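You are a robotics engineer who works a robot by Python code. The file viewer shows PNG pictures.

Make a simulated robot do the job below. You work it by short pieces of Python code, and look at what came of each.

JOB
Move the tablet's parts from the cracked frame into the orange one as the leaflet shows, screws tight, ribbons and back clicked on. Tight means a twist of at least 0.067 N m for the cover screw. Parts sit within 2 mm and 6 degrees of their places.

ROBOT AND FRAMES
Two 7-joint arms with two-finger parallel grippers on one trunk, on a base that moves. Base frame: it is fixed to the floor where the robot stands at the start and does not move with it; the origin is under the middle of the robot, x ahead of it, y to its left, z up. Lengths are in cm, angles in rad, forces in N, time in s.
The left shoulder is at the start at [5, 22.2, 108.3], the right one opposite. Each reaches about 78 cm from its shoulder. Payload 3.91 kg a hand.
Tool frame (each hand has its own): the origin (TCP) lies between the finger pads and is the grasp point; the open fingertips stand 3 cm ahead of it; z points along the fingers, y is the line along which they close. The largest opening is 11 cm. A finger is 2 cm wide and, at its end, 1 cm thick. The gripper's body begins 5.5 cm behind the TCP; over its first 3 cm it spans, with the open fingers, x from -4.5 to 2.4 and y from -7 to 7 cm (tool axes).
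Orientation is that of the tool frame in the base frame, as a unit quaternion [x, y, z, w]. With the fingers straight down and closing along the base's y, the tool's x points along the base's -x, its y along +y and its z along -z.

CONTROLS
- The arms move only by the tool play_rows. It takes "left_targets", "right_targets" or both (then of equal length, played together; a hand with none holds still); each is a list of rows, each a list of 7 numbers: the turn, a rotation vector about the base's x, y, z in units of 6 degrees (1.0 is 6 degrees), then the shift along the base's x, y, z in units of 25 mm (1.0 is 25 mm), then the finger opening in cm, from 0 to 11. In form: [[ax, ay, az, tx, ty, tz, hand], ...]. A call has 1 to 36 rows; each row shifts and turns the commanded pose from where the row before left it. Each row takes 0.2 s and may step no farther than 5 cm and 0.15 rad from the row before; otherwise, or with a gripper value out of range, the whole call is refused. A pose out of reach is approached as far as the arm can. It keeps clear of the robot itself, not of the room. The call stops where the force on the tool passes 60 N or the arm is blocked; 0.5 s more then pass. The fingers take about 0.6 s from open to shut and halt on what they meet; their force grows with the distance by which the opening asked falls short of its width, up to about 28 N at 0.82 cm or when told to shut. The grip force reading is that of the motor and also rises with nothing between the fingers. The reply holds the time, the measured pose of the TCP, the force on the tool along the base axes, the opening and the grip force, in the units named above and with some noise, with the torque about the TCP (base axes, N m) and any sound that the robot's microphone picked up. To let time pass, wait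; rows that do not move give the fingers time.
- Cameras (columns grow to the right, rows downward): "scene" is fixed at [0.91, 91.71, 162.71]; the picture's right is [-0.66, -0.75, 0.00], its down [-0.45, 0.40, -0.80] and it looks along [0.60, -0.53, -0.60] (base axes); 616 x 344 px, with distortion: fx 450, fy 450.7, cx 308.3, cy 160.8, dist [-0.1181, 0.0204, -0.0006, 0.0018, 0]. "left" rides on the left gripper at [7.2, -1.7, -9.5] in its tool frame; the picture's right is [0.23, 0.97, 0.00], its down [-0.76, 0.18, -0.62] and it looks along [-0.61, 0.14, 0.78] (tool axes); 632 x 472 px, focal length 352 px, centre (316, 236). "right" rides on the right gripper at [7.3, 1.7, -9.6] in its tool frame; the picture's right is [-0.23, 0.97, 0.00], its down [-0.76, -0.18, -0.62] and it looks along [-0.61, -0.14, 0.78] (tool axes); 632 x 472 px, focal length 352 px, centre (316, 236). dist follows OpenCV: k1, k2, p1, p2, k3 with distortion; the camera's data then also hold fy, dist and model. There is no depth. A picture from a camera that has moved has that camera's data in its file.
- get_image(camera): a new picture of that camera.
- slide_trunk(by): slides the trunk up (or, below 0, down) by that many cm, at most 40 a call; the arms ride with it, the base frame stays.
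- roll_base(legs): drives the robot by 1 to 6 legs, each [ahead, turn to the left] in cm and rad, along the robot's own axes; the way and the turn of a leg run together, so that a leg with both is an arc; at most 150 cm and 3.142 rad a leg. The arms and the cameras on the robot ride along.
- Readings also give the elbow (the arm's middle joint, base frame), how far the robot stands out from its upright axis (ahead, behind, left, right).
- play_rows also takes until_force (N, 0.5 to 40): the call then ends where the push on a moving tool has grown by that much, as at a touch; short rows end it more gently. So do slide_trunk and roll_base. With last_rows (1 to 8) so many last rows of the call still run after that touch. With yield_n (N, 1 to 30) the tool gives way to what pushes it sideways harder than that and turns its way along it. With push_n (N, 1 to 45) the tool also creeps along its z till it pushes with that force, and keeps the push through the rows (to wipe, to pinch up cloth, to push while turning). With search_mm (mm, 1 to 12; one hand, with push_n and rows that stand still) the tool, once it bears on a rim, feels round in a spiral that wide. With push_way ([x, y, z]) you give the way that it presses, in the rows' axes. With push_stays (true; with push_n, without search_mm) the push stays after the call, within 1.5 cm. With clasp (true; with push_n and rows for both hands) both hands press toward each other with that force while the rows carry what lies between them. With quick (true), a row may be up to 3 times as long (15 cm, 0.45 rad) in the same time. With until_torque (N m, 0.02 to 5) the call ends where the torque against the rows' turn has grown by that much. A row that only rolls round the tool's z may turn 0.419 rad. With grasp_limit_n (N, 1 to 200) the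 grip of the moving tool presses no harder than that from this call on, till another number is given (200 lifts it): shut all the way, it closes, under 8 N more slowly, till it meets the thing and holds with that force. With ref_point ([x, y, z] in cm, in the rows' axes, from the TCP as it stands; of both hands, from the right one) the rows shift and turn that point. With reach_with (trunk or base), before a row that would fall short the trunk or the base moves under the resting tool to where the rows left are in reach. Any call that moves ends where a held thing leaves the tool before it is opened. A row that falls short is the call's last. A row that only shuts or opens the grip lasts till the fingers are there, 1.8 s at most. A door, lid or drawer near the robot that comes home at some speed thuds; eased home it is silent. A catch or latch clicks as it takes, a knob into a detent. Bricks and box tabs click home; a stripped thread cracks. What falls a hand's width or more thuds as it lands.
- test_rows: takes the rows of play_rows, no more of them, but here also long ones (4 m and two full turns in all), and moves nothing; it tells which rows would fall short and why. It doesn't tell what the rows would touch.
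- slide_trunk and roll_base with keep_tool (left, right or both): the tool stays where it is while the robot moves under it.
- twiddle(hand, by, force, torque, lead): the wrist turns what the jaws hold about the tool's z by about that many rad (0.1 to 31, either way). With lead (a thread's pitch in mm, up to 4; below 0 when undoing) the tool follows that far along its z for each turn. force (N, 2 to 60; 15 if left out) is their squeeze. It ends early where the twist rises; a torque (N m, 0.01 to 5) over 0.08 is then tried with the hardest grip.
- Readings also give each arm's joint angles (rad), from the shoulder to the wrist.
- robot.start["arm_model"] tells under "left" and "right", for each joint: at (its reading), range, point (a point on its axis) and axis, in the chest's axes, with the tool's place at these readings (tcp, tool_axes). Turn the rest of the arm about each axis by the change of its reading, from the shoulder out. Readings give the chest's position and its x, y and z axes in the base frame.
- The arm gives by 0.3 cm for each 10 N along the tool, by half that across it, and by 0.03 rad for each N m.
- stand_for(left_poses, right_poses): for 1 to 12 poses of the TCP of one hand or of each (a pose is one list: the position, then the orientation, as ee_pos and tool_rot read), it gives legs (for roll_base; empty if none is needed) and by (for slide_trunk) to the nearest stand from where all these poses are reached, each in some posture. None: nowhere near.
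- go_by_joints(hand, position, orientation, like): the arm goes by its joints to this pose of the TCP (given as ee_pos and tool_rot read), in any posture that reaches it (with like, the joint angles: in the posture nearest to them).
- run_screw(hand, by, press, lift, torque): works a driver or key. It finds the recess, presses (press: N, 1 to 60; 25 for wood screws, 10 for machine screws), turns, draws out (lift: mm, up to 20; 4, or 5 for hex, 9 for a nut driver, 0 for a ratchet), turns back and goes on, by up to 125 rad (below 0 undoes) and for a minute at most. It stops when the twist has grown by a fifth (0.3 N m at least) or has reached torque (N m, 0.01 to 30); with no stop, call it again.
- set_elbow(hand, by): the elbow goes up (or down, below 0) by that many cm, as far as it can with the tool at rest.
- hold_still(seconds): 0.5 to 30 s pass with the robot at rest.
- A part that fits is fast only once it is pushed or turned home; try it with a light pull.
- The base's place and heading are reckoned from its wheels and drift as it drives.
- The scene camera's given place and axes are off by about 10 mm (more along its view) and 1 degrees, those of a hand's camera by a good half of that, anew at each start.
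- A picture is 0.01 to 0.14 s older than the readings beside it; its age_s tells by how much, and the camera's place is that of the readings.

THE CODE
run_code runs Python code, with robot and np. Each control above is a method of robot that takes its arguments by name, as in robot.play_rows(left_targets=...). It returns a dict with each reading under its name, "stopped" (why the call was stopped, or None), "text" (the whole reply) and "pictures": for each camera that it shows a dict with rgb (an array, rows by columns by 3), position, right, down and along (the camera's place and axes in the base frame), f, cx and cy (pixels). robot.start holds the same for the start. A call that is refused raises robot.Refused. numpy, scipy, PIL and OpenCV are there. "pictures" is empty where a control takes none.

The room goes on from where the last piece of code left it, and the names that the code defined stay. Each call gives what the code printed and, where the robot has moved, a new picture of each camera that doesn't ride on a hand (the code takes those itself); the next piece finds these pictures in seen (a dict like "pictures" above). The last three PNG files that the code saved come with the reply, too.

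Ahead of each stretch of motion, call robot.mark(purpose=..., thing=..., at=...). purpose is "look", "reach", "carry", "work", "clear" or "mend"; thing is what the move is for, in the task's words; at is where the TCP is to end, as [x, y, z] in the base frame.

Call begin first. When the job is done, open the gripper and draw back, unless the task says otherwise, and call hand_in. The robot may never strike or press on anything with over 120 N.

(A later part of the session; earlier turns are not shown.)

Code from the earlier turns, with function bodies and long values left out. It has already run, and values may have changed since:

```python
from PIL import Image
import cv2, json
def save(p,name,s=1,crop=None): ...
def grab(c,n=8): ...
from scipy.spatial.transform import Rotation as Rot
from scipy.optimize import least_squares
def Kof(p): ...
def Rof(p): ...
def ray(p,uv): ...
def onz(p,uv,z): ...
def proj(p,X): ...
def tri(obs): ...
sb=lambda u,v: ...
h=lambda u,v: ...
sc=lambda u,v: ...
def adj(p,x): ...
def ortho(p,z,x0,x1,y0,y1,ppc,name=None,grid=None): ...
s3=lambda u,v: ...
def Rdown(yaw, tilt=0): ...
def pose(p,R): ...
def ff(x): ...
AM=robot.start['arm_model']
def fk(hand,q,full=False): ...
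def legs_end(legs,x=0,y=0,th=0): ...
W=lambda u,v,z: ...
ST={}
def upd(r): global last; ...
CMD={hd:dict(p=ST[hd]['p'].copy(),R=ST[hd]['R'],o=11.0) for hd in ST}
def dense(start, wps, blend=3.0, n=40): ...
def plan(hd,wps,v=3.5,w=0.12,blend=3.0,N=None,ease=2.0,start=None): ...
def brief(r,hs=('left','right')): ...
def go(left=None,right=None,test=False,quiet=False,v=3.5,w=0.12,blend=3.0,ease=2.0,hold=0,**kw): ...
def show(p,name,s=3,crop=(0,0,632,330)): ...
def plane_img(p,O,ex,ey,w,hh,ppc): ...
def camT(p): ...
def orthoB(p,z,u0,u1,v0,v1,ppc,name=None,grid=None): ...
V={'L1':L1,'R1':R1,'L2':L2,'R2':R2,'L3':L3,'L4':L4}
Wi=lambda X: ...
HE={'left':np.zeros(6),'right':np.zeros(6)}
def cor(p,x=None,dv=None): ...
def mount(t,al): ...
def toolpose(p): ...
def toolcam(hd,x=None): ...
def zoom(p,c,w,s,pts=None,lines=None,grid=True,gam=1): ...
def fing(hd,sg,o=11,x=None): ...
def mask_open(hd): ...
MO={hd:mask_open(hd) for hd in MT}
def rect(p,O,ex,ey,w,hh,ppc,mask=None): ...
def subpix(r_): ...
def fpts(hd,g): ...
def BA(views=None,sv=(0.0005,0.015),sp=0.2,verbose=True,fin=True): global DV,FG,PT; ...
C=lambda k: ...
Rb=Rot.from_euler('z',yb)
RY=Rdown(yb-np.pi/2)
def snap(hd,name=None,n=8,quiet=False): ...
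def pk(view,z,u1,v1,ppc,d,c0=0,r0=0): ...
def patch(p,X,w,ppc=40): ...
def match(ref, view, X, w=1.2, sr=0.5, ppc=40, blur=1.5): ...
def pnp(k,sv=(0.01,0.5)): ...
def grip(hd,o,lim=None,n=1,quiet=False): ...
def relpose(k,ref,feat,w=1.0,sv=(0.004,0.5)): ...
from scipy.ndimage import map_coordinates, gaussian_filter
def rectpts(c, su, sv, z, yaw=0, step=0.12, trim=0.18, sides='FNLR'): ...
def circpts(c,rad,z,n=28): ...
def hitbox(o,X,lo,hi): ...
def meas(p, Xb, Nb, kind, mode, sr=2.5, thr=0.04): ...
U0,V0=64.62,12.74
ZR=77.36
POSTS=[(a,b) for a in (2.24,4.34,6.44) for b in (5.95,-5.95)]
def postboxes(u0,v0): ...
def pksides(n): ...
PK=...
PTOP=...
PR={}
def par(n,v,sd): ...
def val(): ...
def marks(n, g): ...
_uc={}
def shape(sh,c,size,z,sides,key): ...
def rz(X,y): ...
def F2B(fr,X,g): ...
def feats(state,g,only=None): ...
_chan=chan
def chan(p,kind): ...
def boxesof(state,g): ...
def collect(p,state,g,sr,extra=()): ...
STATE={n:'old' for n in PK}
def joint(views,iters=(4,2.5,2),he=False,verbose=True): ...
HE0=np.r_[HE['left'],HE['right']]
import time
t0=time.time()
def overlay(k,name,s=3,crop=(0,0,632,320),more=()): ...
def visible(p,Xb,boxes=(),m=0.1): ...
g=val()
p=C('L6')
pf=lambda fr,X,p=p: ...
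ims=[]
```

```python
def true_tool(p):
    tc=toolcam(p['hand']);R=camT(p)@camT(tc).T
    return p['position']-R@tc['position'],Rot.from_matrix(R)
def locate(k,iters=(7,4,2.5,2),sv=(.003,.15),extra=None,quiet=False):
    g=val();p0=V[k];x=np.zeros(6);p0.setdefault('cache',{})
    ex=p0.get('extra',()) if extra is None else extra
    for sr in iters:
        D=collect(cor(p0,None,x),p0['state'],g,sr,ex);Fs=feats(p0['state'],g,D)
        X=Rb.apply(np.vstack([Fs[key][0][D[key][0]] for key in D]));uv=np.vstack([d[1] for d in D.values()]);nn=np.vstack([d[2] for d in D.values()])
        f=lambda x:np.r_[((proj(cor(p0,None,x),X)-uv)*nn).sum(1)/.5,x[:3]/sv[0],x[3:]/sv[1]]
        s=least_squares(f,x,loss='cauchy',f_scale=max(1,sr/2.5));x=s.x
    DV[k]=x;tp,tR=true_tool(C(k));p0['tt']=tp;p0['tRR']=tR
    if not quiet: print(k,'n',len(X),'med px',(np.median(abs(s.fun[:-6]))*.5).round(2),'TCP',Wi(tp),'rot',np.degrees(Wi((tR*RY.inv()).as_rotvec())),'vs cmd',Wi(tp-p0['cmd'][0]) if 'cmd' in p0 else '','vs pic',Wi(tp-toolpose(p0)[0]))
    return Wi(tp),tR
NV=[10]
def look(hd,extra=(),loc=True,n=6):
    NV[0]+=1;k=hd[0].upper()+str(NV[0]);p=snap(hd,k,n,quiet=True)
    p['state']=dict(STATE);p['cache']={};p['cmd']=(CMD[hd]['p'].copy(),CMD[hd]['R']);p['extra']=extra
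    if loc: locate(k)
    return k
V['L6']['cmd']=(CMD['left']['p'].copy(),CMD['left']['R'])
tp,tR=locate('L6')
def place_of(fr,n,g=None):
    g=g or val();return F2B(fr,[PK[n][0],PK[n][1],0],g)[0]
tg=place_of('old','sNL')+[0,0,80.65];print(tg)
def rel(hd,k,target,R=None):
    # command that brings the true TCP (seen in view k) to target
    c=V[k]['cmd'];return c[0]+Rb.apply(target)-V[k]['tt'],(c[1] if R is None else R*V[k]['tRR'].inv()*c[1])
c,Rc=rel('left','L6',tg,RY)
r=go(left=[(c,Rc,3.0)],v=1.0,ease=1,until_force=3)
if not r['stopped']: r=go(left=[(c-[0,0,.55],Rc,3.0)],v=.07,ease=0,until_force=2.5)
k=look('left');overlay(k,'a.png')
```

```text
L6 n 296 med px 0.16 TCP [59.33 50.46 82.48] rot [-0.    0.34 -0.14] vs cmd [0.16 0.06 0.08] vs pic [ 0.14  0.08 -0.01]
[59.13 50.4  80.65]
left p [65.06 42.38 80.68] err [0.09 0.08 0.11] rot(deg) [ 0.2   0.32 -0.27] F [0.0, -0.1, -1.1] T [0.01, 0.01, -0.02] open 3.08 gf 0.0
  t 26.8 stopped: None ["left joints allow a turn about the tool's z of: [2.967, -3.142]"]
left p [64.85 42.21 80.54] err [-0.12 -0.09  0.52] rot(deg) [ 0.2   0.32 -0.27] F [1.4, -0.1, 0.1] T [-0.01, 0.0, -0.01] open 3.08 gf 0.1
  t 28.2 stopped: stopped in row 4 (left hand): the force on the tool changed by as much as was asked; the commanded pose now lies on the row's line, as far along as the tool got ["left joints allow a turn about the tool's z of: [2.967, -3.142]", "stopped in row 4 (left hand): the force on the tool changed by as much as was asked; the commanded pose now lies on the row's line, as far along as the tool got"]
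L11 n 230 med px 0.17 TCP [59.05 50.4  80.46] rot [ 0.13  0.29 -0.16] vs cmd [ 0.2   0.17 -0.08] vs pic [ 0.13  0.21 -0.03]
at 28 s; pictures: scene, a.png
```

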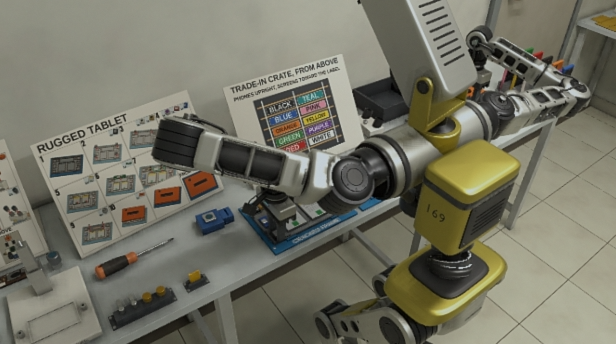

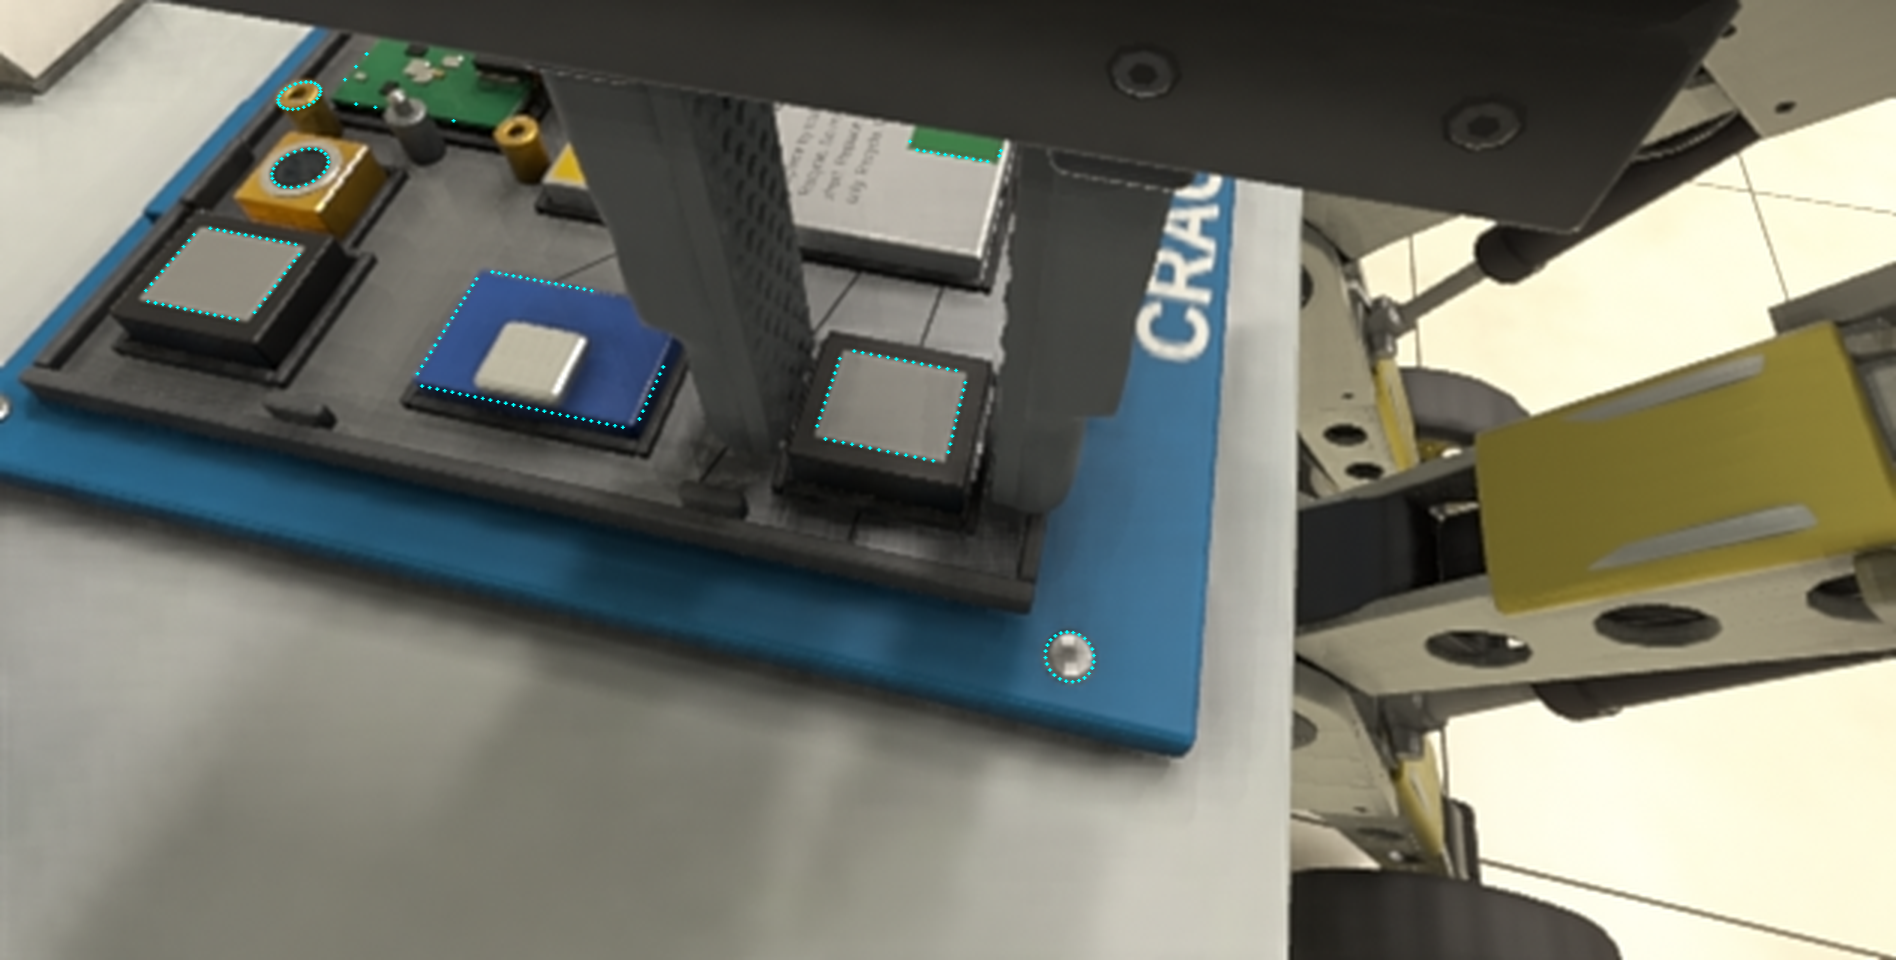

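```python
CMD['left']=dict(p=c-[0,0,.2],R=Rc,o=3.0);V[k]['cmd']=(CMD['left']['p'].copy(),Rc)
def go(left=None,right=None,test=False,quiet=False,v=3.5,w=0.12,blend=3.0,ease=2.0,hold=0,tail=None,**kw):
    import re
    H={k:x for k,x in (('left',left),('right',right)) if x is not None}
    n=max(len(plan(k,x,v,w,blend,None,ease)[0]) for k,x in H.items())
    pl={k:plan(k,x,v,w,blend,n,ease) for k,x in H.items()}
    rows={k:np.vstack([pl[k][0]]+[np.r_[np.zeros(6),pl[k][1]['o']]]*hold) for k in H}
    if tail is not None:
        for k in H: rows[k]=np.vstack([rows[k],np.r_[np.zeros(6),tail]]);pl[k][1]['o']=tail
    if test:
        if len(rows[list(H)[0]])>36: rows={k:plan(k,x,v,w,blend,36,0)[0] for k,x in H.items()}
        t=robot.test_rows(**{k+'_targets':rows[k].tolist() for k in H});print(n,'rows;',t['text']);return t
    return play(rows,quiet,**kw)
def play(rows,quiet=False,**kw):
    import re
    n=len(list(rows.values())[0])
    for ix in np.array_split(np.arange(n),int(np.ceil(n/36))):
        r=robot.play_rows(**{k+'_targets':np.array(rows[k])[ix].round(5).tolist() for k in rows},**kw);upd(r)
        m=re.search(r'row (\d+)',r['stopped'] or '')
        for k in rows:
            rw=np.array(rows[k])[ix];fr=np.ones(len(rw))
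            if m:
                j=int(m.group(1))-1;fr[j+1:]=0;fr[j]=0
                p0=CMD[k]['p']+(rw[:,3:6]*fr[:,None]).sum(0)*2.5;d=rw[j,3:6]*2.5
                fr[j]=np.clip((ST[k]['p']-p0)@d/(d@d),-3,1) if d@d>1e-8 else .5
            for x,f_ in zip(rw,fr):
                CMD[k]['p']=CMD[k]['p']+x[3:6]*2.5*f_;CMD[k]['R']=Rot.from_rotvec(x[:3]*np.radians(6)*max(f_,0))*CMD[k]['R']
                if f_!=0: CMD[k]['o']=float(x[6])
        if r['stopped']: break
    if not quiet or r['stopped']: brief(r,rows)
    return r
def brief(r,hs=('left','right')):
    for hd in hs:
        print(hd,'read',Wi(ST[hd]['p']),'F',Wi(r[hd+'_wrist_force']).round(1),'T',r[hd+'_torque'],'open',r[hd+'_opening'],'gf',r[hd+'_grasp_force'],'t',r['clock'])
    known=('clock','left_','right_','trunk travel','robot x','stands out','chest','left joints','right joints')
    ex=[l[:170] for l in r['text'].split('\n') if not l.startswith(known)]
    if ex: print('  ',ex)
def partfit(k,n,x0,zsd=1e-4,iters=(6,3,2),extra=(),quiet=False):
    # pose (u,v,dz,yaw) of part n in view k; dz is its height over its seated height
    p=C(k);g=val();x=np.array(x0,float)
    def pts(x):
        o=[]
        for i,(sh,c,size,z,ch,mode,sides) in enumerate(marks(n,g)):
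            X,N_=shape(sh,np.array(c,float),np.array(size) if sh=='r' else size,z,sides,(n,i))
            o.append((rz(X,x[3])+x[:3],rz(N_,x[3]),ch,mode))
        return o
    for sr in iters:
        D=[]
        for X,N_,ch,mode in pts(x):
            uv,nn,ok=meas(p,X,N_,ch,mode,sr,.05);ok&=visible(p,X,extra,m=.02);D.append((ok,uv[ok],nn[ok]))
        f=lambda x:np.r_[np.concatenate([((proj(p,Rb.apply(X[ok]))-uv)*nn).sum(1) for (X,_,_,_),(ok,uv,nn) in zip(pts(x),D) if ok.any()])/.3,(x[2]-x0[2])/zsd,(x[3]-x0[3])/(.1 if marks(n,g)[0][0]=='r' else 1e-3)]
        s=least_squares(f,x,loss='cauchy',f_scale=max(1,sr/2));x=s.x
    if not quiet: print('  ',n,'at',x[:3].round(3).tolist(),'yaw deg',np.degrees(x[3]).round(2),'n',len(s.fun)-2,'med px',(np.median(abs(s.fun[:-2]))*.3).round(2))
    partfit.pts=np.vstack([q[0] for q in pts(x)])
    return x
robot.mark(purpose='reach',thing='speaker',at=W(59.13,50.4,80.56).tolist())
r=go(left=[(CMD['left']['p']+W(.05,0,.1),None,3.0)],ease=0,tail=1.7,grasp_limit_n=10)
STATE['sNL']='hand';k=look('left',extra=[((57.8,49.3,77.2),(60.4,51.5,78.05))])
x=partfit(k,'sNL',np.r_[place_of('old','sNL')[:2],0,0]);partfit(k,'sNL',x,zsd=.3)
print(place_of('old','sNL'))
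```

```text
left read [59.03 50.43 80.48] F [-0.5 -0.1 -0.2] T [-0.03, -0.01, 0.0] open 2.57 gf 7.9 t 29.2
L12 n 200 med px 0.14 TCP [59.12 50.39 80.56] rot [-0.1  -0.02  0.31] vs cmd [0.11 0.05 0.1 ] vs pic [-0.03  0.2   0.02]
   sNL at [59.136, 50.415, -0.0] yaw deg 0.26 n 46 med px 0.22
   sNL at [59.164, 50.332, -0.154] yaw deg 0.25 n 46 med px 0.03
[59.13 50.4   0.  ]
at 29 s; pictures: scene
```

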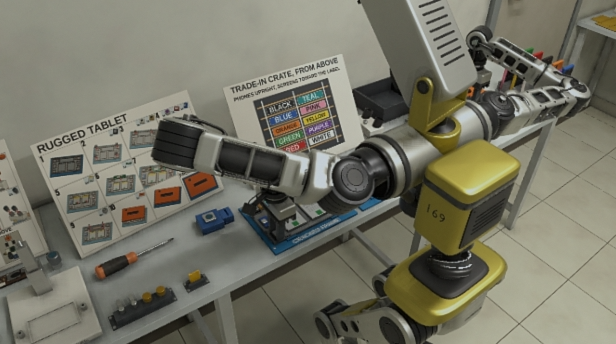

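```python
for kk in ['L6','L11','L12']: print(kk,np.degrees(Wi((V[kk]['tR']*RY.inv()).as_rotvec())),np.degrees(Wi((V[kk]['tRR']*RY.inv()).as_rotvec())))
HELD={}
def hold(k,n,x):
    # part frame (origin at seated position's z=77.22 floor) in the tool frame
    tp,tR=V[k]['tt'],V[k]['tRR']
    HELD.clear();HELD.update(n=n,p=tR.inv().apply(W(x[0],x[1],77.7+x[2])-tp),yaw=x[3]-Wi((tR*RY.inv()).as_rotvec())[2],k=k,zt=tp[2])
def held_at(tp,tR):
    X=Wi(tp+tR.apply(HELD['p']));return np.array([X[0],X[1],X[2]-77.7,HELD['yaw']+Wi((tR*RY.inv()).as_rotvec())[2]])
def heldbox(x,n):
    su,sv=PK[n][2]/2-.1,PK[n][3]/2-.1
    return [((x[0]-su,x[1]-sv,77.2+x[2]),(x[0]+su,x[1]+sv,PTOP[n]+x[2]))]
def carry(n,hd='left',up=3.0,hov=0.5):
    d=Rb.apply(place_of('new',n)-place_of('old',n));p0=CMD[hd]['p'].copy()
    robot.mark(purpose='carry',thing=NAME[n],at=(p0+d).tolist())
    return go(**{hd:[(p0+[0,0,up],None,None,2),(p0+d+[0,0,up],None,None,2),(p0+d+[0,0,hov],None,None)]},v=4,ease=2.5)
def over(n,hd='left',dz=0.5):
    g=val();x0=np.r_[place_of('new',n)[:2],dz,0]
    k=look(hd,extra=heldbox(x0,n))
    xp=held_at(V[k]['tt'],V[k]['tRR']);x=partfit(k,n,xp)
    e_=np.r_[place_of('new',n)[:2]-x[:2],-x[2],g['newY']-x[3]]
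    print('   slip in hand',(x-xp)[:2],'to go',e_[:3].round(3).tolist(),'yaw deg',np.degrees(e_[3]).round(2))
    return k,x,e_
NAME=dict(sNL='speaker',sFL='speaker',sNR='speaker',sFR='speaker',gold='gold camera',white='white camera',blue='blue board',red='red module',mot='purple motor',batL='battery',batR='battery',board='main board')
hold(k,'sNL',x)
carry('sNL')
k,x,e_=over('sNL');overlay(k,'a.png',more=[partfit.pts])
```

```text
L6 [ 0.17 -0.05 -0.19] [-0.    0.34 -0.14]
L11 [ 0.26 -0.11 -0.01] [ 0.13  0.29 -0.16]
L12 [-0.12 -0.28  0.43] [-0.1  -0.02  0.31]
left read [58.92 39.32 83.74] F [-0.7  0.7 -0.3] T [-0.02, -0.02, -0.01] open 2.55 gf 8.2 t 30.7
   ['left hand out of reach, approached as far as the arm can: row 5 (row 5: joint 1, 2 at its end (1 is at the shoulder); short by 1.0 cm and 0.0 rad)']
L13 n 264 med px 0.12 TCP [59.1  39.36 83.66] rot [-0.09  0.13  0.33] vs cmd [ 0.04 17.01  2.69] vs pic [ 0.2   0.38 -0.12]
   sNL at [59.105, 39.391, 3.093] yaw deg 0.42 n 46 med px 0.25
   slip in hand [-0.  0.] to go [0.062, -16.978, -3.093] yaw deg -0.3
at 31 s; pictures: scene, a.png
```

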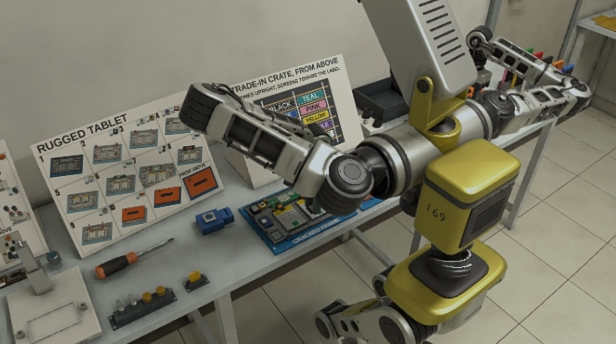

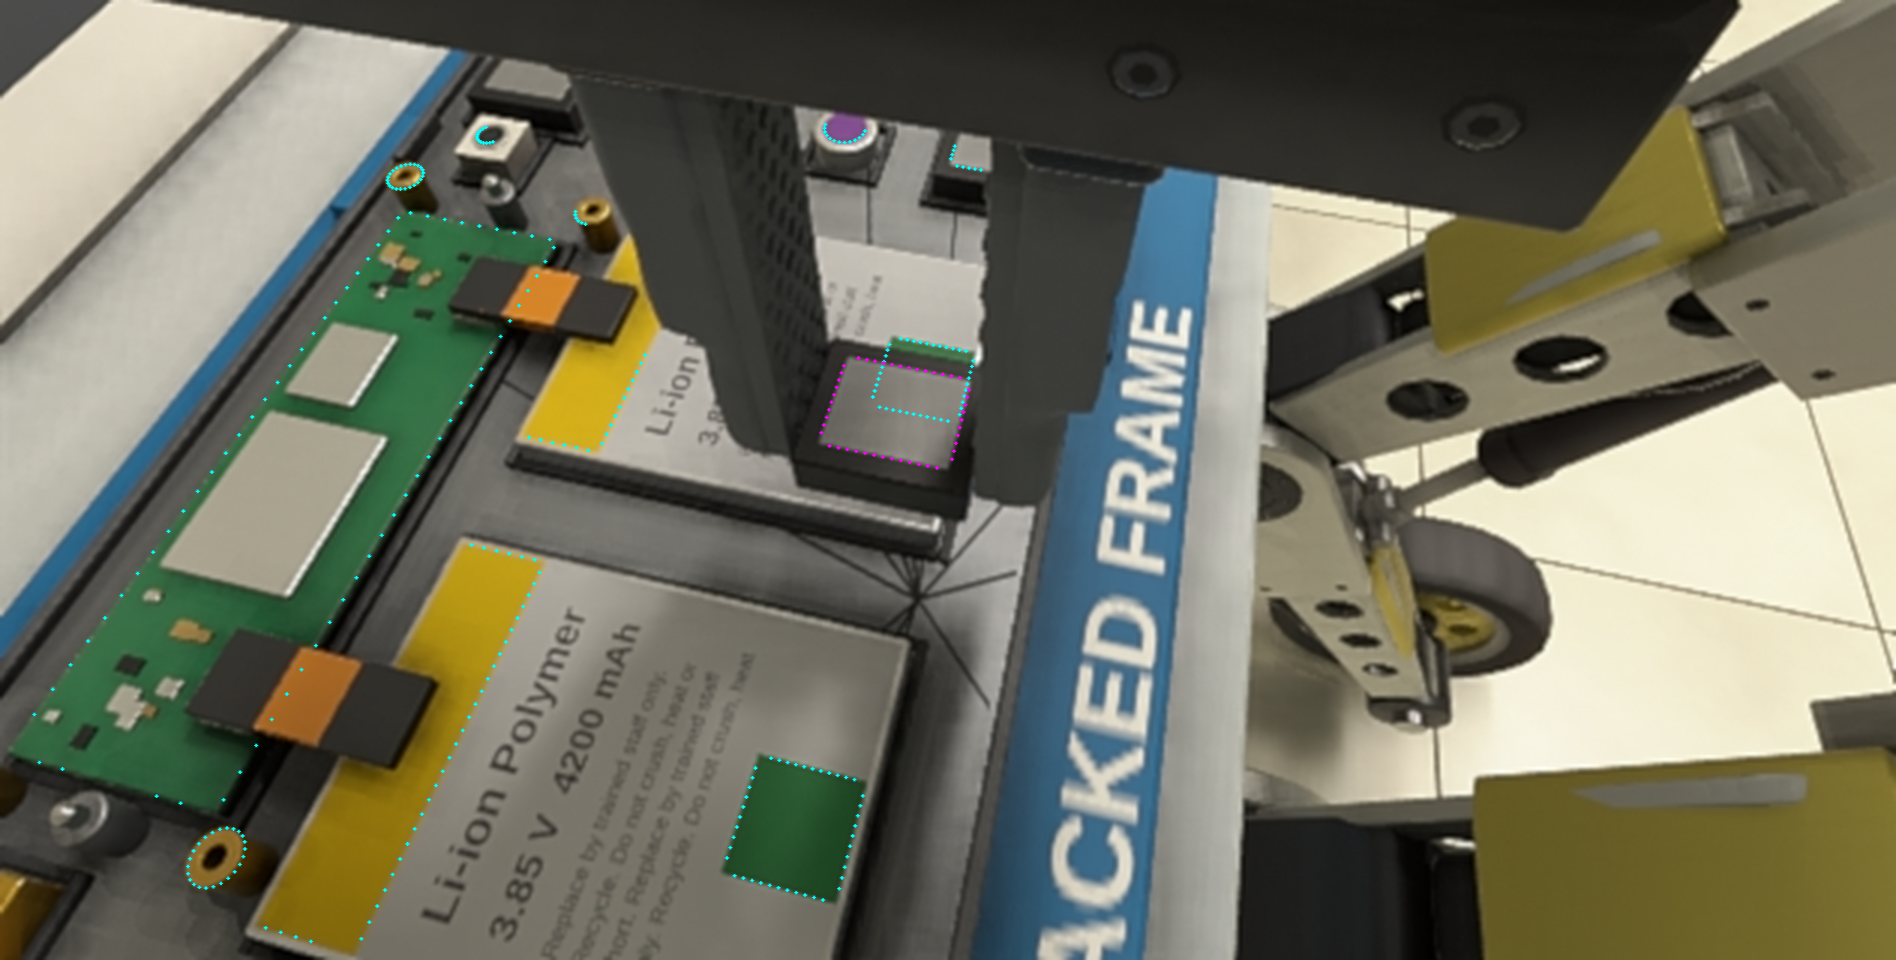

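```python
print(last['text'])
k13=k
CMD['left']['p']=V[k]['tt']-W(.04,.05,.1);V[k]['cmd']=(CMD['left']['p'].copy(),CMD['left']['R'])
def chest():
    return np.array(last['chest position']),np.array(last['chest axes']).T
def fkw(hd,q,full=False):
    c,A=chest();o=fk(hd,q,True);return (c+A@o[0],A@o[1],c+o[2]@A.T) if full else (c+A@o[0],A@o[1])
def ik(hd,p,R,q0,wq=0.02,ez=None):
    rg=np.array(AM[hd]['range']);R=R.as_matrix();q0=np.clip(q0,rg[:,0]+.02,rg[:,1]-.02)
    def f(q):
        T,A,pts=fkw(hd,q,True);return np.r_[T-p,30*Rot.from_matrix(A@R.T).as_rotvec(),wq*(q-q0),[] if ez is None else .05*(pts[3][2]-ez)]
    s=least_squares(f,q0,bounds=(rg[:,0]+.01,rg[:,1]-.01));return s.x,np.linalg.norm(s.fun[:6])
q=ST['left']['q'];print(q,Wi(fkw('left',q)[0]))
for tgt in [(59.2,22.4,81),(59.2,50.4,81),(70.2,2.8,81),(70.2,50.4,81),(59.2,2.8,81),(62,30,92)]:
    for ez in (100,110):
        for q0 in ([1.2,.3,-1.3,1.6,1.6,-1.5,-.5],[1.2,.3,1.3,1.6,1.6,-1.5,-.5],[1.2,.3,1.3,1.6,-1.6,1.5,2]):
            qq,er=ik('left',W(*tgt),RY,np.array(q0,float),ez=ez)
            if er<.1: print(tgt,qq,Wi(fkw('left',qq,True)[2][3]))
```

```text
clock: 30.7
left_ee_pos: [63.5, 31.38, 83.74]
left_tool_rot: [0.75, 0.662, 0.003, 0.002]
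left_wrist_force: [-0.6, 0.8, -0.3]
left_torque: [-0.02, -0.02, -0.01]
left_opening: 2.55
left_grasp_force: 8.2
left_joint angles: [-1.161, 2.571, 0.899, 2.421, 1.471, -1.028, 0.18]
left_elbow: [69.25, 55.14, 117.85]
left hand out of reach, approached as far as the arm can: row 5 (row 5: joint 1, 2 at its end (1 is at the shoulder); short by 1.0 cm and 0.0 rad)
right_ee_pos: [57.19, -25.44, 95.88]
right_tool_rot: [0.751, 0.66, -0.001, 0.0]
right_wrist_force: [0.5, -0.2, -0.8]
right_torque: [-0.01, 0.02, 0.02]
right_opening: 5.44
right_grasp_force: 12.4
right_joint angles: [1.885, 1.817, -1.595, 2.126, -1.487, 1.85, -1.232]
right_elbow: [29.73, -29.43, 106.58]
left joints allow a turn about the tool's z of: [3.142, -2.793]
trunk travel left (down, up): [-32.5, 15.7]
robot x, y, heading: [35.52, 21.55, -0.113]
stands out: [35.0, 29.3, 44.0, 57.2]
chest position: [35.51, 21.9, 108.52]
chest axes: [[0.9938, -0.1115, 0.0001], [0.1115, 0.9938, 0.0], [-0.0001, 0.0, 1.0]]
[-1.16  2.57  0.9   2.42  1.47 -1.03  0.18] [58.84 39.28 83.63]
(59.2, 22.4, 81) [ 1.29  0.12 -1.64  1.98  1.27 -1.59  0.29] [ 65.51  50.57 100.  ]
(59.2, 22.4, 81) [ 1.28  0.12 -1.64  1.98  1.27 -1.59  0.29] [65.5  50.57 99.99]
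(59.2, 22.4, 81) [ 1.64  0.04 -1.92  1.98  1.5  -1.22  0.36] [ 66.78  48.4  109.99]
(59.2, 22.4, 81) [ 1.64  0.04 -1.92  1.98  1.5  -1.22  0.36] [ 66.78  48.4  109.98]
(59.2, 50.4, 81) [ 0.74  1.2  -1.07  2.44  1.18 -1.6  -0.43] [ 45.61  75.87 100.01]
(59.2, 50.4, 81) [ 0.74  1.2  -1.06  2.44  1.18 -1.6  -0.43] [45.59 75.86 99.97]
(59.2, 50.4, 81) [ 0.74  1.2  -1.06  2.44 -1.97  1.6   2.71] [45.58 75.86 99.97]
(59.2, 50.4, 81) [ 1.77  1.18 -2.19  2.44  1.28 -1.24 -0.3 ] [ 49.45  75.67 109.98]
(59.2, 50.4, 81) [ 1.77  1.18 -2.19  2.44  1.28 -1.24 -0.3 ] [ 49.44  75.68 109.94]
(59.2, 50.4, 81) [ 1.77  1.18 -2.19  2.44 -1.86  1.24  2.84] [ 49.43  75.68 109.94]
(70.2, 50.4, 81) [ 1.03  1.   -1.22  2.03  1.27 -1.59 -0.61] [ 52.09  72.88 100.  ]
(70.2, 50.4, 81) [ 1.03  1.   -1.22  2.03  1.27 -1.59 -0.61] [52.08 72.87 99.97]
(70.2, 50.4, 81) [ 1.03  1.   -1.22  2.03 -1.88  1.59  2.53] [52.08 72.88 99.97]
(70.2, 50.4, 81) [ 1.7   0.98 -2.03  2.03  1.48 -1.22 -0.54] [ 54.67  72.59 109.99]
(70.2, 50.4, 81) [ 1.7   0.98 -2.03  2.03  1.48 -1.22 -0.54] [ 54.66  72.6  109.96]
(70.2, 50.4, 81) [ 1.7   0.98 -2.03  2.03 -1.66  1.22  2.6 ] [ 54.66  72.6  109.96]
(62, 30, 92) [ 1.25  0.32 -1.18  2.15  1.45 -1.97  0.17] [ 64.44  56.58 100.  ]
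(62, 30, 92) [ 1.24  0.32 -1.18  2.15  1.45 -1.97  0.17] [64.44 56.57 99.99]
(62, 30, 92) [ 1.62  0.39 -1.52  2.15  1.64 -1.6   0.17] [ 65.02  58.69 110.  ]
(62, 30, 92) [ 1.62  0.39 -1.52  2.15  1.64 -1.6   0.17] [ 65.02  58.69 109.98]
at 31 s; pictures: none, as the robot has not moved
```

```python
c0,A0=chest()
def chest_turned(a,dz=0):
    global chest
    Rz=Rot.from_euler('z',a).as_matrix();chest=lambda:(c0+[0,0,dz],Rz@A0)
TG=[(59.2,22.4),(70.2,50.4),(64.6,50.3),(70.2,2.8),(59.2,2.8),(62.6,2.9),(59.2,30.8),(62.3,44.4),(66.8,44.4)]
for a in (-.2,-.3,-.4):
    chest_turned(a);print('turn',a)
    for t in TG:
        o=[]
        for z in (80.5,84):
            qq,er=ik('left',W(*t,z),RY,np.array([1.4,.3,-1.7,1.8,1.4,-1.4,0]),ez=105);o.append((qq[[1,3,6]].round(2).tolist(),round(er,2)))
        print('  ',t,o)
chest_turned(0)
qa,_=ik('left',W(60,39.4,91),RY,ST['left']['q']);print(qa,_)
qb,_=ik('left',W(61,32,91),RY,np.array([1.6,.4,-1.7,2.2,1.5,-1.4,.2]),ez=110);print(qb,_)
for s_ in np.linspace(0,1,9):
    T,A,pts=fkw('left',qa+(qb-qa)*s_,True);print(Wi(T),Wi(A[:,2]),Wi(pts[3]))
chest=lambda:(np.array(last['chest position']),np.array(last['chest axes']).T)
```

```text
turn -0.2
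   (59.2, 22.4) [([0.28, 2.13, 0.5], np.float64(0.0)), ([0.3, 2.16, 0.49], np.float64(0.0))]
   (70.2, 50.4) [([1.34, 2.19, -0.53], np.float64(0.0)), ([1.36, 2.22, -0.54], np.float64(0.0))]
   (64.6, 50.3) [([1.44, 2.39, -0.43], np.float64(0.0)), ([1.45, 2.43, -0.44], np.float64(0.0))]
   (70.2, 2.8) [([-0.34, 0.96, -0.08], np.float64(0.0)), ([-0.31, 1.0, -0.07], np.float64(0.0))]
   (59.2, 2.8) [([-0.35, 1.32, 0.3], np.float64(0.0)), ([-0.34, 1.35, 0.31], np.float64(0.0))]
   (62.6, 2.9) [([-0.33, 1.24, 0.19], np.float64(0.0)), ([-0.31, 1.27, 0.2], np.float64(0.0))]
   (59.2, 30.8) [([0.59, 2.36, 0.43], np.float64(0.0)), ([0.61, 2.4, 0.41], np.float64(0.0))]
   (62.3, 44.4) [([1.24, 2.47, -0.12], np.float64(0.0)), ([1.26, 2.5, -0.14], np.float64(0.28))]
   (66.8, 44.4) [([1.19, 2.32, -0.23], np.float64(0.0)), ([1.21, 2.35, -0.25], np.float64(0.0))]
turn -0.3
   (59.2, 22.4) [([0.38, 2.21, 0.58], np.float64(0.0)), ([0.4, 2.24, 0.57], np.float64(0.0))]
   (70.2, 50.4) [([1.47, 2.26, -0.53], np.float64(0.0)), ([1.46, 2.3, -0.54], np.float64(0.0))]
   (64.6, 50.3) [([1.67, 2.46, -0.43], np.float64(0.0)), ([1.73, 2.5, -0.46], np.float64(0.0))]
   (70.2, 2.8) [([-0.19, 1.11, 0.02], np.float64(0.0)), ([-0.17, 1.15, 0.03], np.float64(0.0))]
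   (59.2, 2.8) [([-0.24, 1.41, 0.38], np.float64(0.0)), ([-0.22, 1.45, 0.39], np.float64(0.0))]
   (62.6, 2.9) [([-0.21, 1.35, 0.28], np.float64(0.0)), ([-0.19, 1.38, 0.29], np.float64(0.0))]
   (59.2, 30.8) [([0.69, 2.44, 0.5], np.float64(0.0)), ([0.72, 2.48, 0.49], np.float64(0.0))]
   (62.3, 44.4) [([1.38, 2.5, -0.13], np.float64(1.0)), ([1.38, 2.5, -0.18], np.float64(2.05))]
   (66.8, 44.4) [([1.35, 2.39, -0.22], np.float64(0.0)), ([1.37, 2.43, -0.23], np.float64(0.0))]
turn -0.4
   (59.2, 22.4) [([0.48, 2.28, 0.66], np.float64(0.0)), ([0.5, 2.32, 0.64], np.float64(0.0))]
   (70.2, 50.4) [([1.76, 2.32, -0.55], np.float64(0.0)), ([1.78, 2.36, -0.56], np.float64(0.0))]
   (64.6, 50.3) [([1.88, 2.5, -0.5], np.float64(0.23)), ([1.89, 2.5, -0.54], np.float64(1.25))]
   (70.2, 2.8) [([-0.04, 1.25, 0.11], np.float64(0.0)), ([-0.02, 1.28, 0.12], np.float64(0.0))]
   (59.2, 2.8) [([-0.13, 1.51, 0.47], np.float64(0.0)), ([-0.11, 1.54, 0.47], np.float64(0.0))]
   (62.6, 2.9) [([-0.08, 1.45, 0.36], np.float64(0.0)), ([-0.07, 1.48, 0.37], np.float64(0.0))]
   (59.2, 30.8) [([0.8, 2.5, 0.57], np.float64(0.3)), ([0.8, 2.5, 0.53], np.float64(1.32))]
   (62.3, 44.4) [([1.46, 2.5, -0.2], np.float64(2.56)), ([1.45, 2.5, -0.24], np.float64(3.69))]
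   (66.8, 44.4) [([1.48, 2.46, -0.23], np.float64(0.0)), ([1.47, 2.5, -0.24], np.float64(0.0))]
[-0.99  2.48  1.06  2.4   1.79 -1.16 -0.01] 1.357414881078762e-05
[ 1.62  0.47 -1.56  2.24  1.63 -1.57  0.18] 6.093618369484042e-06
[60.  39.4 91. ] [-0.  0. -1.] [ 57.75  65.97 121.05]
[63.91 49.09 93.49] [ 0.1   0.07 -0.99] [ 49.62  71.63 122.66]
[64.07 55.58 94.41] [ 0.13  0.02 -0.99] [ 42.38  75.78 119.59]
[63.43 57.14 93.05] [ 0.14 -0.14 -0.98] [ 38.52  78.04 113.15]
[63.72 53.71 91.17] [ 0.12 -0.33 -0.94] [ 39.38  78.22 105.84]
[64.34 46.88 90.62] [ 0.04 -0.47 -0.88] [ 44.58  76.32 100.51]
[63.8  39.28 91.32] [-0.07 -0.47 -0.88] [52.24 72.52 99.27]
[62.   33.68 91.72] [-0.11 -0.31 -0.94] [ 59.63  67.16 102.75]
[61. 32. 91.] [-0.  0. -1.] [ 64.22  60.68 110.  ]
at 31 s; pictures: none, as the robot has not moved
```

```python
ctr=np.array([35.55,21.75,0]);TURN=-0.22
Rpre=Rot.from_euler('z',-TURN)
ppre=ctr+Rpre.apply(W(59.17,22.4,88.5)-ctr);Rp=Rpre*RY
qb,er=ik('left',ppre,Rp,np.array([1.6,.4,-1.7,2.2,1.5,-1.4,.2]),ez=108);print(Wi(ppre),qb,er)
robot.mark(purpose='mend',thing='speaker',at=ppre.tolist())
go(left=[(W(60,41,89.5),RY,None)])
try:
    r=robot.go_by_joints(hand='left',position=ppre.tolist(),orientation=Rp.as_quat().tolist(),like=qb.tolist());upd(r);brief(r);print(r['left_joint angles'],r['stopped'])
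    CMD['left'].update(p=ppre,R=Rp)
except robot.Refused as ex: print('refused',ex)
```

```text
[59.35 28.32 88.5 ] [ 1.55  0.32 -1.6   2.2   1.54 -1.56  0.51] 9.481879260552843e-06
left read [60.   40.95 89.56] F [ 0.3 -0.1 -0.3] T [0.01, -0.02, -0.03] open 2.55 gf 8.2 t 31.8
refused it found no way there; nothing moved
at 32 s; pictures: scene
```

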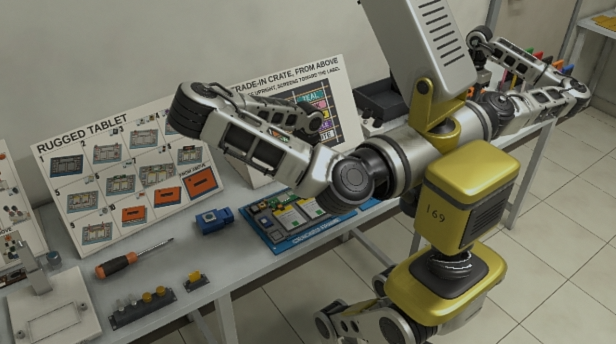

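```python
qa=ST['left']['q'];print(qa)
for vv in (34,40,46,52):
    pt=W(61,vv,90);qb,er=ik('left',pt,RY,np.array([1.4,.6,-1.5,2.2,1.5,-1.4,.0]),ez=106)
    path=np.array([Wi(fkw('left',qa+(qb-qa)*s_)[0]) for s_ in np.linspace(0,1,15)])
    print(vv,qb,path.min(0),path.max(0))
    try:
        r=robot.go_by_joints(hand='left',position=pt.tolist(),orientation=RY.as_quat().tolist(),like=qb.tolist());upd(r);brief(r);print(r['left_joint angles'],r['stopped'])
        CMD['left'].update(p=pt,R=RY);break
    except robot.Refused as ex: print('refused',ex)
```

```text
[-0.97  2.43  0.98  2.44  1.74 -1.13 -0.03]
34 [ 1.47  0.54 -1.45  2.29  1.55 -1.68  0.15] [59.94 34.   88.62] [63.29 57.31 92.53]
refused it found no way there; nothing moved
40 [ 1.45  0.79 -1.42  2.38  1.56 -1.68  0.  ] [59.94 40.   89.01] [62.84 57.66 92.66]
refused it found no way there; nothing moved
46 [ 1.41  1.05 -1.36  2.44  1.57 -1.68 -0.21] [59.94 40.98 89.35] [62.63 58.81 93.1 ]
refused it found no way there; nothing moved
52 [ 1.27  1.29 -1.22  2.43  1.57 -1.68 -0.46] [59.65 40.98 89.65] [62.77 60.53 93.67]
left read [61.02 51.94 90.07] F [ 0.2  0.6 -0.1] T [-0.01, -0.03, 0.02] open 2.55 gf 8.5 t 36.5
right read [ 60.01 -17.86  95.93] F [-0.5  0.8  0. ] T [0.0, 0.03, -0.02] open 5.44 gf 12.0 t 36.5
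[1.253, 1.281, -1.187, 2.428, 1.573, -1.693, -0.456] None
at 36 s; pictures: scene
```

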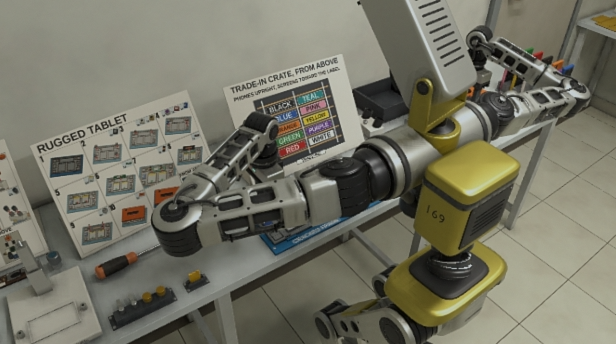

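```python
c0,A0=chest();th0=np.arctan2(A0[1,0],A0[0,0])
def chest_at(leg):
    global chest
    e_=legs_end([leg],c0[0],c0[1],th0);A=Rot.from_euler('z',e_[2]).as_matrix();chest=lambda:(np.r_[e_[:2],c0[2]],A);return e_
for leg in ([-3,-.22],[-4,-.25],[-5,-.28]):
    chest_at(leg);print(leg)
    for t in TG:
        qq,er=ik('left',W(*t,83.5),RY,np.array([1.4,.3,-1.7,1.8,1.4,-1.4,0]),ez=106);print('  ',t,qq,round(er,2))
chest=lambda:(np.array(last['chest position']),np.array(last['chest axes']).T)
```

```text
[-3, -0.22]
   (59.2, 22.4) [ 1.51  0.35 -1.72  2.1   1.43 -1.46  0.4 ] 0.0
   (70.2, 50.4) [ 1.31  1.33 -1.49  2.12  1.43 -1.46 -0.58] 0.0
   (64.6, 50.3) [ 1.09  1.45 -1.31  2.34  1.38 -1.46 -0.48] 0.0
   (70.2, 2.8) [ 1.5  -0.32 -1.7   0.88  1.59 -1.45 -0.17] 0.0
   (59.2, 2.8) [ 1.5  -0.3  -1.7   1.29  1.54 -1.45  0.23] 0.0
   (62.6, 2.9) [ 1.5  -0.28 -1.69  1.2   1.55 -1.45  0.12] 0.0
   (59.2, 30.8) [ 1.5   0.66 -1.73  2.33  1.38 -1.46  0.32] 0.0
   (62.3, 44.4) [ 1.39  1.26 -1.63  2.42  1.36 -1.46 -0.19] 0.0
   (66.8, 44.4) [ 1.41  1.2  -1.61  2.26  1.4  -1.46 -0.3 ] 0.0
[-4, -0.25]
   (59.2, 22.4) [ 1.5   0.39 -1.71  2.1   1.43 -1.46  0.38] 0.0
   (70.2, 50.4) [ 1.28  1.36 -1.45  2.11  1.43 -1.46 -0.59] 0.0
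   (64.6, 50.3) [ 0.98  1.47 -1.19  2.32  1.39 -1.46 -0.49] 0.0
   (70.2, 2.8) [ 1.5  -0.29 -1.7   0.87  1.59 -1.45 -0.18] 0.0
   (59.2, 2.8) [ 1.5  -0.26 -1.69  1.29  1.54 -1.45  0.22] 0.0
   (62.6, 2.9) [ 1.5  -0.25 -1.69  1.2   1.55 -1.45  0.11] 0.0
   (59.2, 30.8) [ 1.49  0.7  -1.73  2.32  1.39 -1.46  0.3 ] 0.0
   (62.3, 44.4) [ 1.37  1.29 -1.6   2.41  1.36 -1.46 -0.2 ] 0.0
   (66.8, 44.4) [ 1.39  1.23 -1.59  2.24  1.41 -1.46 -0.31] 0.0
[-5, -0.28]
   (59.2, 22.4) [ 1.5   0.42 -1.71  2.09  1.44 -1.46  0.37] 0.0
   (70.2, 50.4) [ 1.24  1.38 -1.41  2.09  1.44 -1.46 -0.6 ] 0.0
   (64.6, 50.3) [ 0.8   1.49 -1.01  2.31  1.39 -1.46 -0.5 ] 0.0
   (70.2, 2.8) [ 1.5  -0.25 -1.69  0.86  1.59 -1.45 -0.19] 0.0
   (59.2, 2.8) [ 1.5  -0.23 -1.69  1.29  1.54 -1.45  0.21] 0.0
   (62.6, 2.9) [ 1.5  -0.21 -1.69  1.19  1.55 -1.45  0.1 ] 0.0
   (59.2, 30.8) [ 1.49  0.74 -1.72  2.32  1.39 -1.46  0.28] 0.0
   (62.3, 44.4) [ 1.34  1.32 -1.57  2.4   1.37 -1.46 -0.22] 0.0
   (66.8, 44.4) [ 1.38  1.26 -1.57  2.23  1.41 -1.46 -0.33] 0.0
at 36 s; pictures: none, as the robot has not moved
```

```python
leg=[-3,-.22];e_=legs_end([leg],c0[0],c0[1],th0)
ppre=np.r_[c0[:2],0]+Rpre.apply(W(59.17,22.4,85.5)-np.r_[e_[:2],0]);print(Wi(ppre))
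t=go(left=[(ppre,Rp,None)],test=True)
if 'every row' in t['text']:
    robot.mark(purpose='carry',thing='speaker',at=W(59.17,22.4,80.6).tolist())
    go(left=[(ppre,Rp,None)],v=4)
    pre={hd:(ST[hd]['p'].copy(),ST[hd]['R']) for hd in ST};b0=np.array(last['robot x, y, heading'])
    r=robot.roll_base(legs=[leg]);upd(r);print(r['text'])
    b1=np.array(r['robot x, y, heading']);Rz=Rot.from_euler('z',b1[2]-b0[2])
    for hd in CMD:
        CMD[hd]['p']=np.r_[b1[:2],0]+Rz.apply(CMD[hd]['p']-np.r_[b0[:2],0]);CMD[hd]['R']=Rz*CMD[hd]['R'];print(hd,Wi(CMD[hd]['p']),Wi(ST[hd]['p']))
    k=look('left',loc=False);overlay(k,'a.png')
```

```text
[62.31 28.72 85.5 ]
9 rows; every row is in reach
left read [62.3  28.93 85.55] F [ 0.2 -0.4  0.6] T [0.01, 0.02, 0.01] open 2.55 gf 8.8 t 38.4
clock: 39.7
left_ee_pos: [61.5, 14.59, 85.46]
left_tool_rot: [0.752, 0.659, 0.002, 0.0]
left_wrist_force: [0.6, 0.1, -0.6]
left_torque: [-0.01, 0.01, 0.02]
left_opening: 2.55
left_grasp_force: 8.4
left_joint angles: [1.278, 0.344, -1.447, 2.115, 1.344, -1.735, 0.365]
left_elbow: [73.45, 40.92, 100.13]
right_ee_pos: [43.67, -28.42, 95.87]
right_tool_rot: [0.819, 0.574, -0.001, 0.0]
right_wrist_force: [-0.5, -0.7, -0.8]
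right_torque: [-0.02, -0.05, 0.01]
right_opening: 5.44
right_grasp_force: 12.3
right_joint angles: [1.885, 1.815, -1.59, 2.128, -1.484, 1.855, -1.229]
right_elbow: [16.07, -26.49, 106.63]
trunk travel left (down, up): [-32.6, 15.7]
robot x, y, heading: [33.06, 22.5, -0.332]
stands out: [38.5, 29.3, 36.1, 57.2]
chest position: [32.69, 22.47, 108.39]
chest axes: [[0.9457, -0.3249, -0.0001], [0.3249, 0.9457, 0.0], [0.0001, -0.0001, 1.0]]
left [59.62 22.79 85.5 ] [59.1  22.41 85.46]
right [ 47.22 -22.31  96.  ] [ 46.97 -22.54  95.87]
at 40 s; pictures: scene, a.png
```

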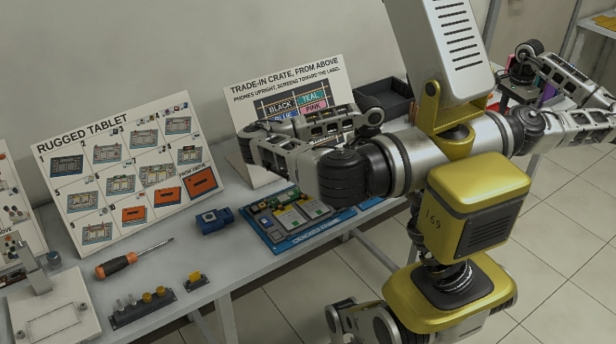

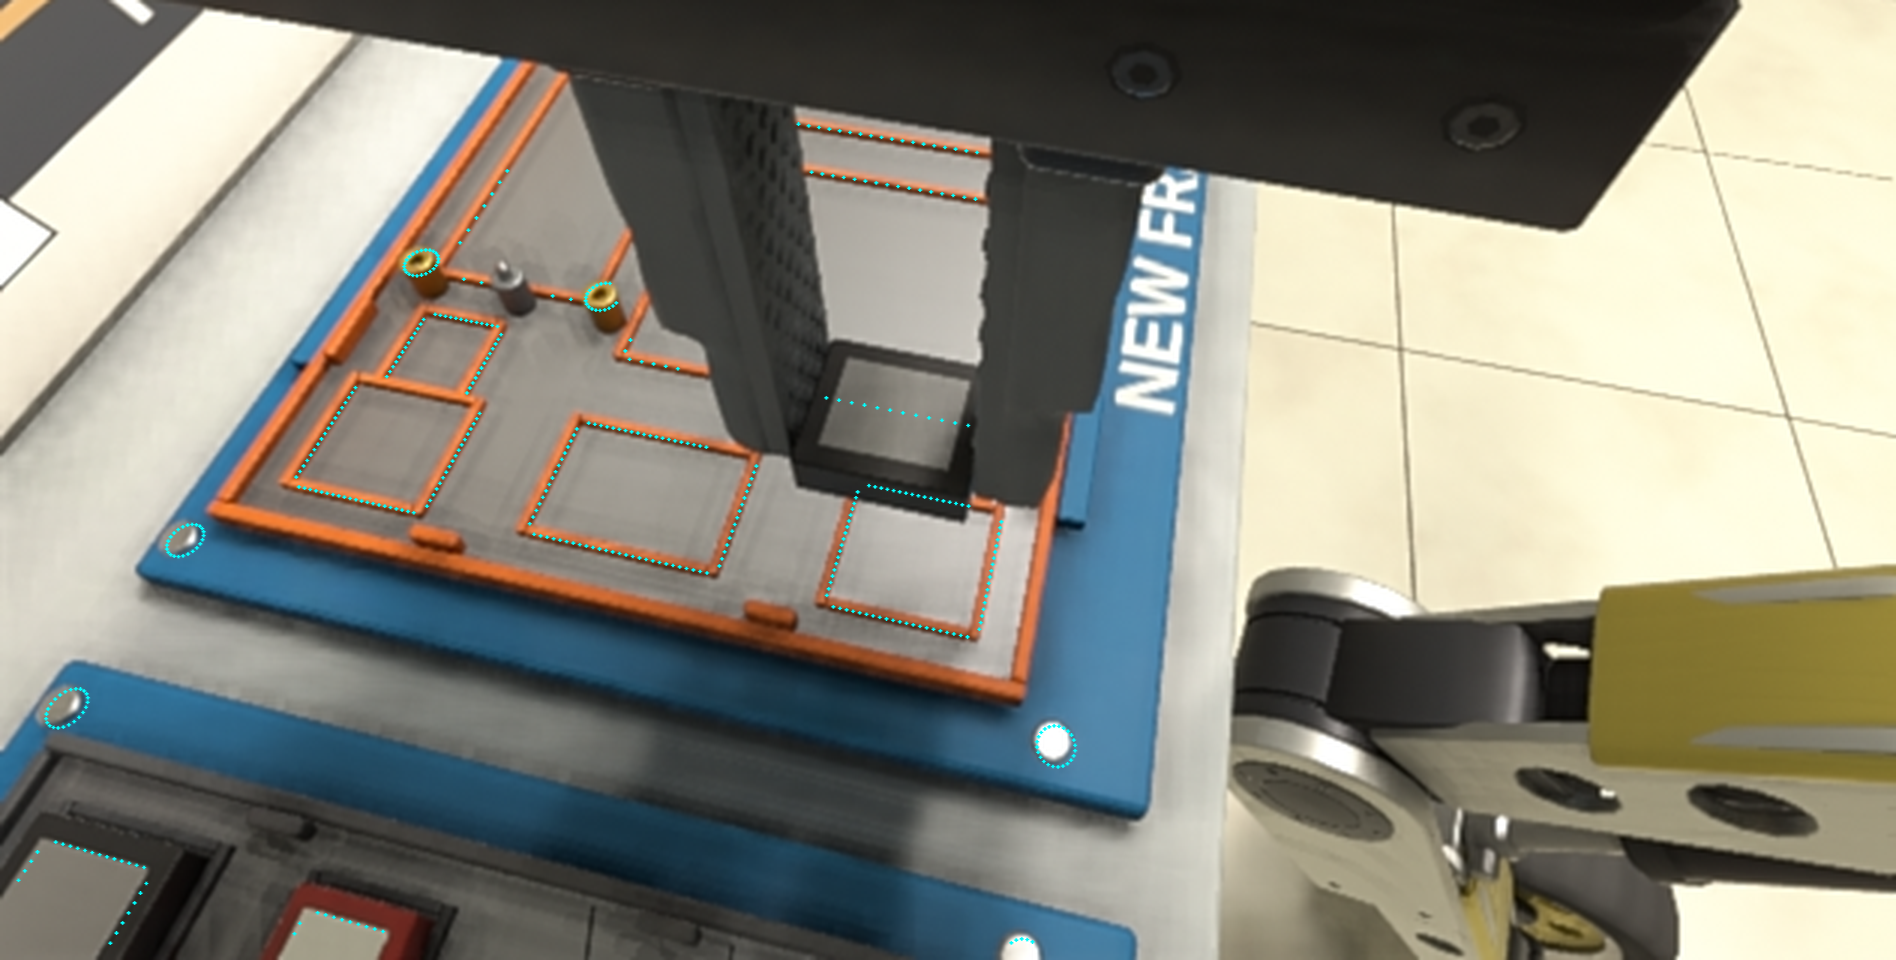

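```python
for hd in CMD: CMD[hd].update(p=ST[hd]['p'].copy(),R=ST[hd]['R'])
V[k]['cmd']=(CMD['left']['p'].copy(),CMD['left']['R']);V[k]['extra']=heldbox([59.2,22.4,4.9],'sNL')
locate(k);x=partfit(k,'sNL',held_at(V[k]['tt'],V[k]['tRR']))
def seatcmd(k,x,n,dz=0,fr='new',tgt=None):
    # command that puts the held part (seen at x in view k) level over its place, dz above its seat
    g=val();t=np.r_[place_of(fr,n)[:2] if tgt is None else tgt,77.7+dz];P_=W(x[0],x[1],77.7+x[2]);c=V[k]['cmd']
    rv=Wi((V[k]['tRR']*RY.inv()).as_rotvec());dR=Rot.from_rotvec(Rb.apply([-rv[0]+HELD.get('tilt',[0,0])[0],-rv[1]+HELD.get('tilt',[0,0])[1],g[fr+'Y']-x[3]]))
    tp=V[k]['tt'];new_tp=Rb.apply(t)+dR.apply(tp-P_)
    return c[0]+new_tp-tp,dR*c[1]
c,Rc=seatcmd(k,x,'sNL',0.5)
go(left=[(c,Rc,None)],v=2)
k,x,e_=over('sNL');overlay(k,'a.png',s=5,crop=(190,60,550,250),more=[partfit.pts])
```

```text
L14 n 436 med px 0.11 TCP [59.22 22.56 85.45] rot [ 0.07  0.19 -0.2 ] vs cmd [ 0.12  0.15 -0.01] vs pic [-0.03  0.07  0.03]
   sNL at [59.223, 22.613, 4.882] yaw deg 0.03 n 46 med px 0.23
left read [59.08 22.47 81.06] F [ 0.2  0.9 -1.9] T [0.01, -0.02, -0.01] open 2.55 gf 8.4 t 41.0
L15 n 295 med px 0.11 TCP [59.18 22.38 81.1 ] rot [ 0.1   0.08 -0.23] vs cmd [0.15 0.16 0.02] vs pic [0.08 0.13 0.01]
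   sNL at [59.191, 22.43, 0.536] yaw deg -0.07 n 46 med px 0.22
   slip in hand [-0.    0.02] to go [-0.024, -0.016, -0.536] yaw deg 0.19
at 41 s; pictures: scene, a.png
```

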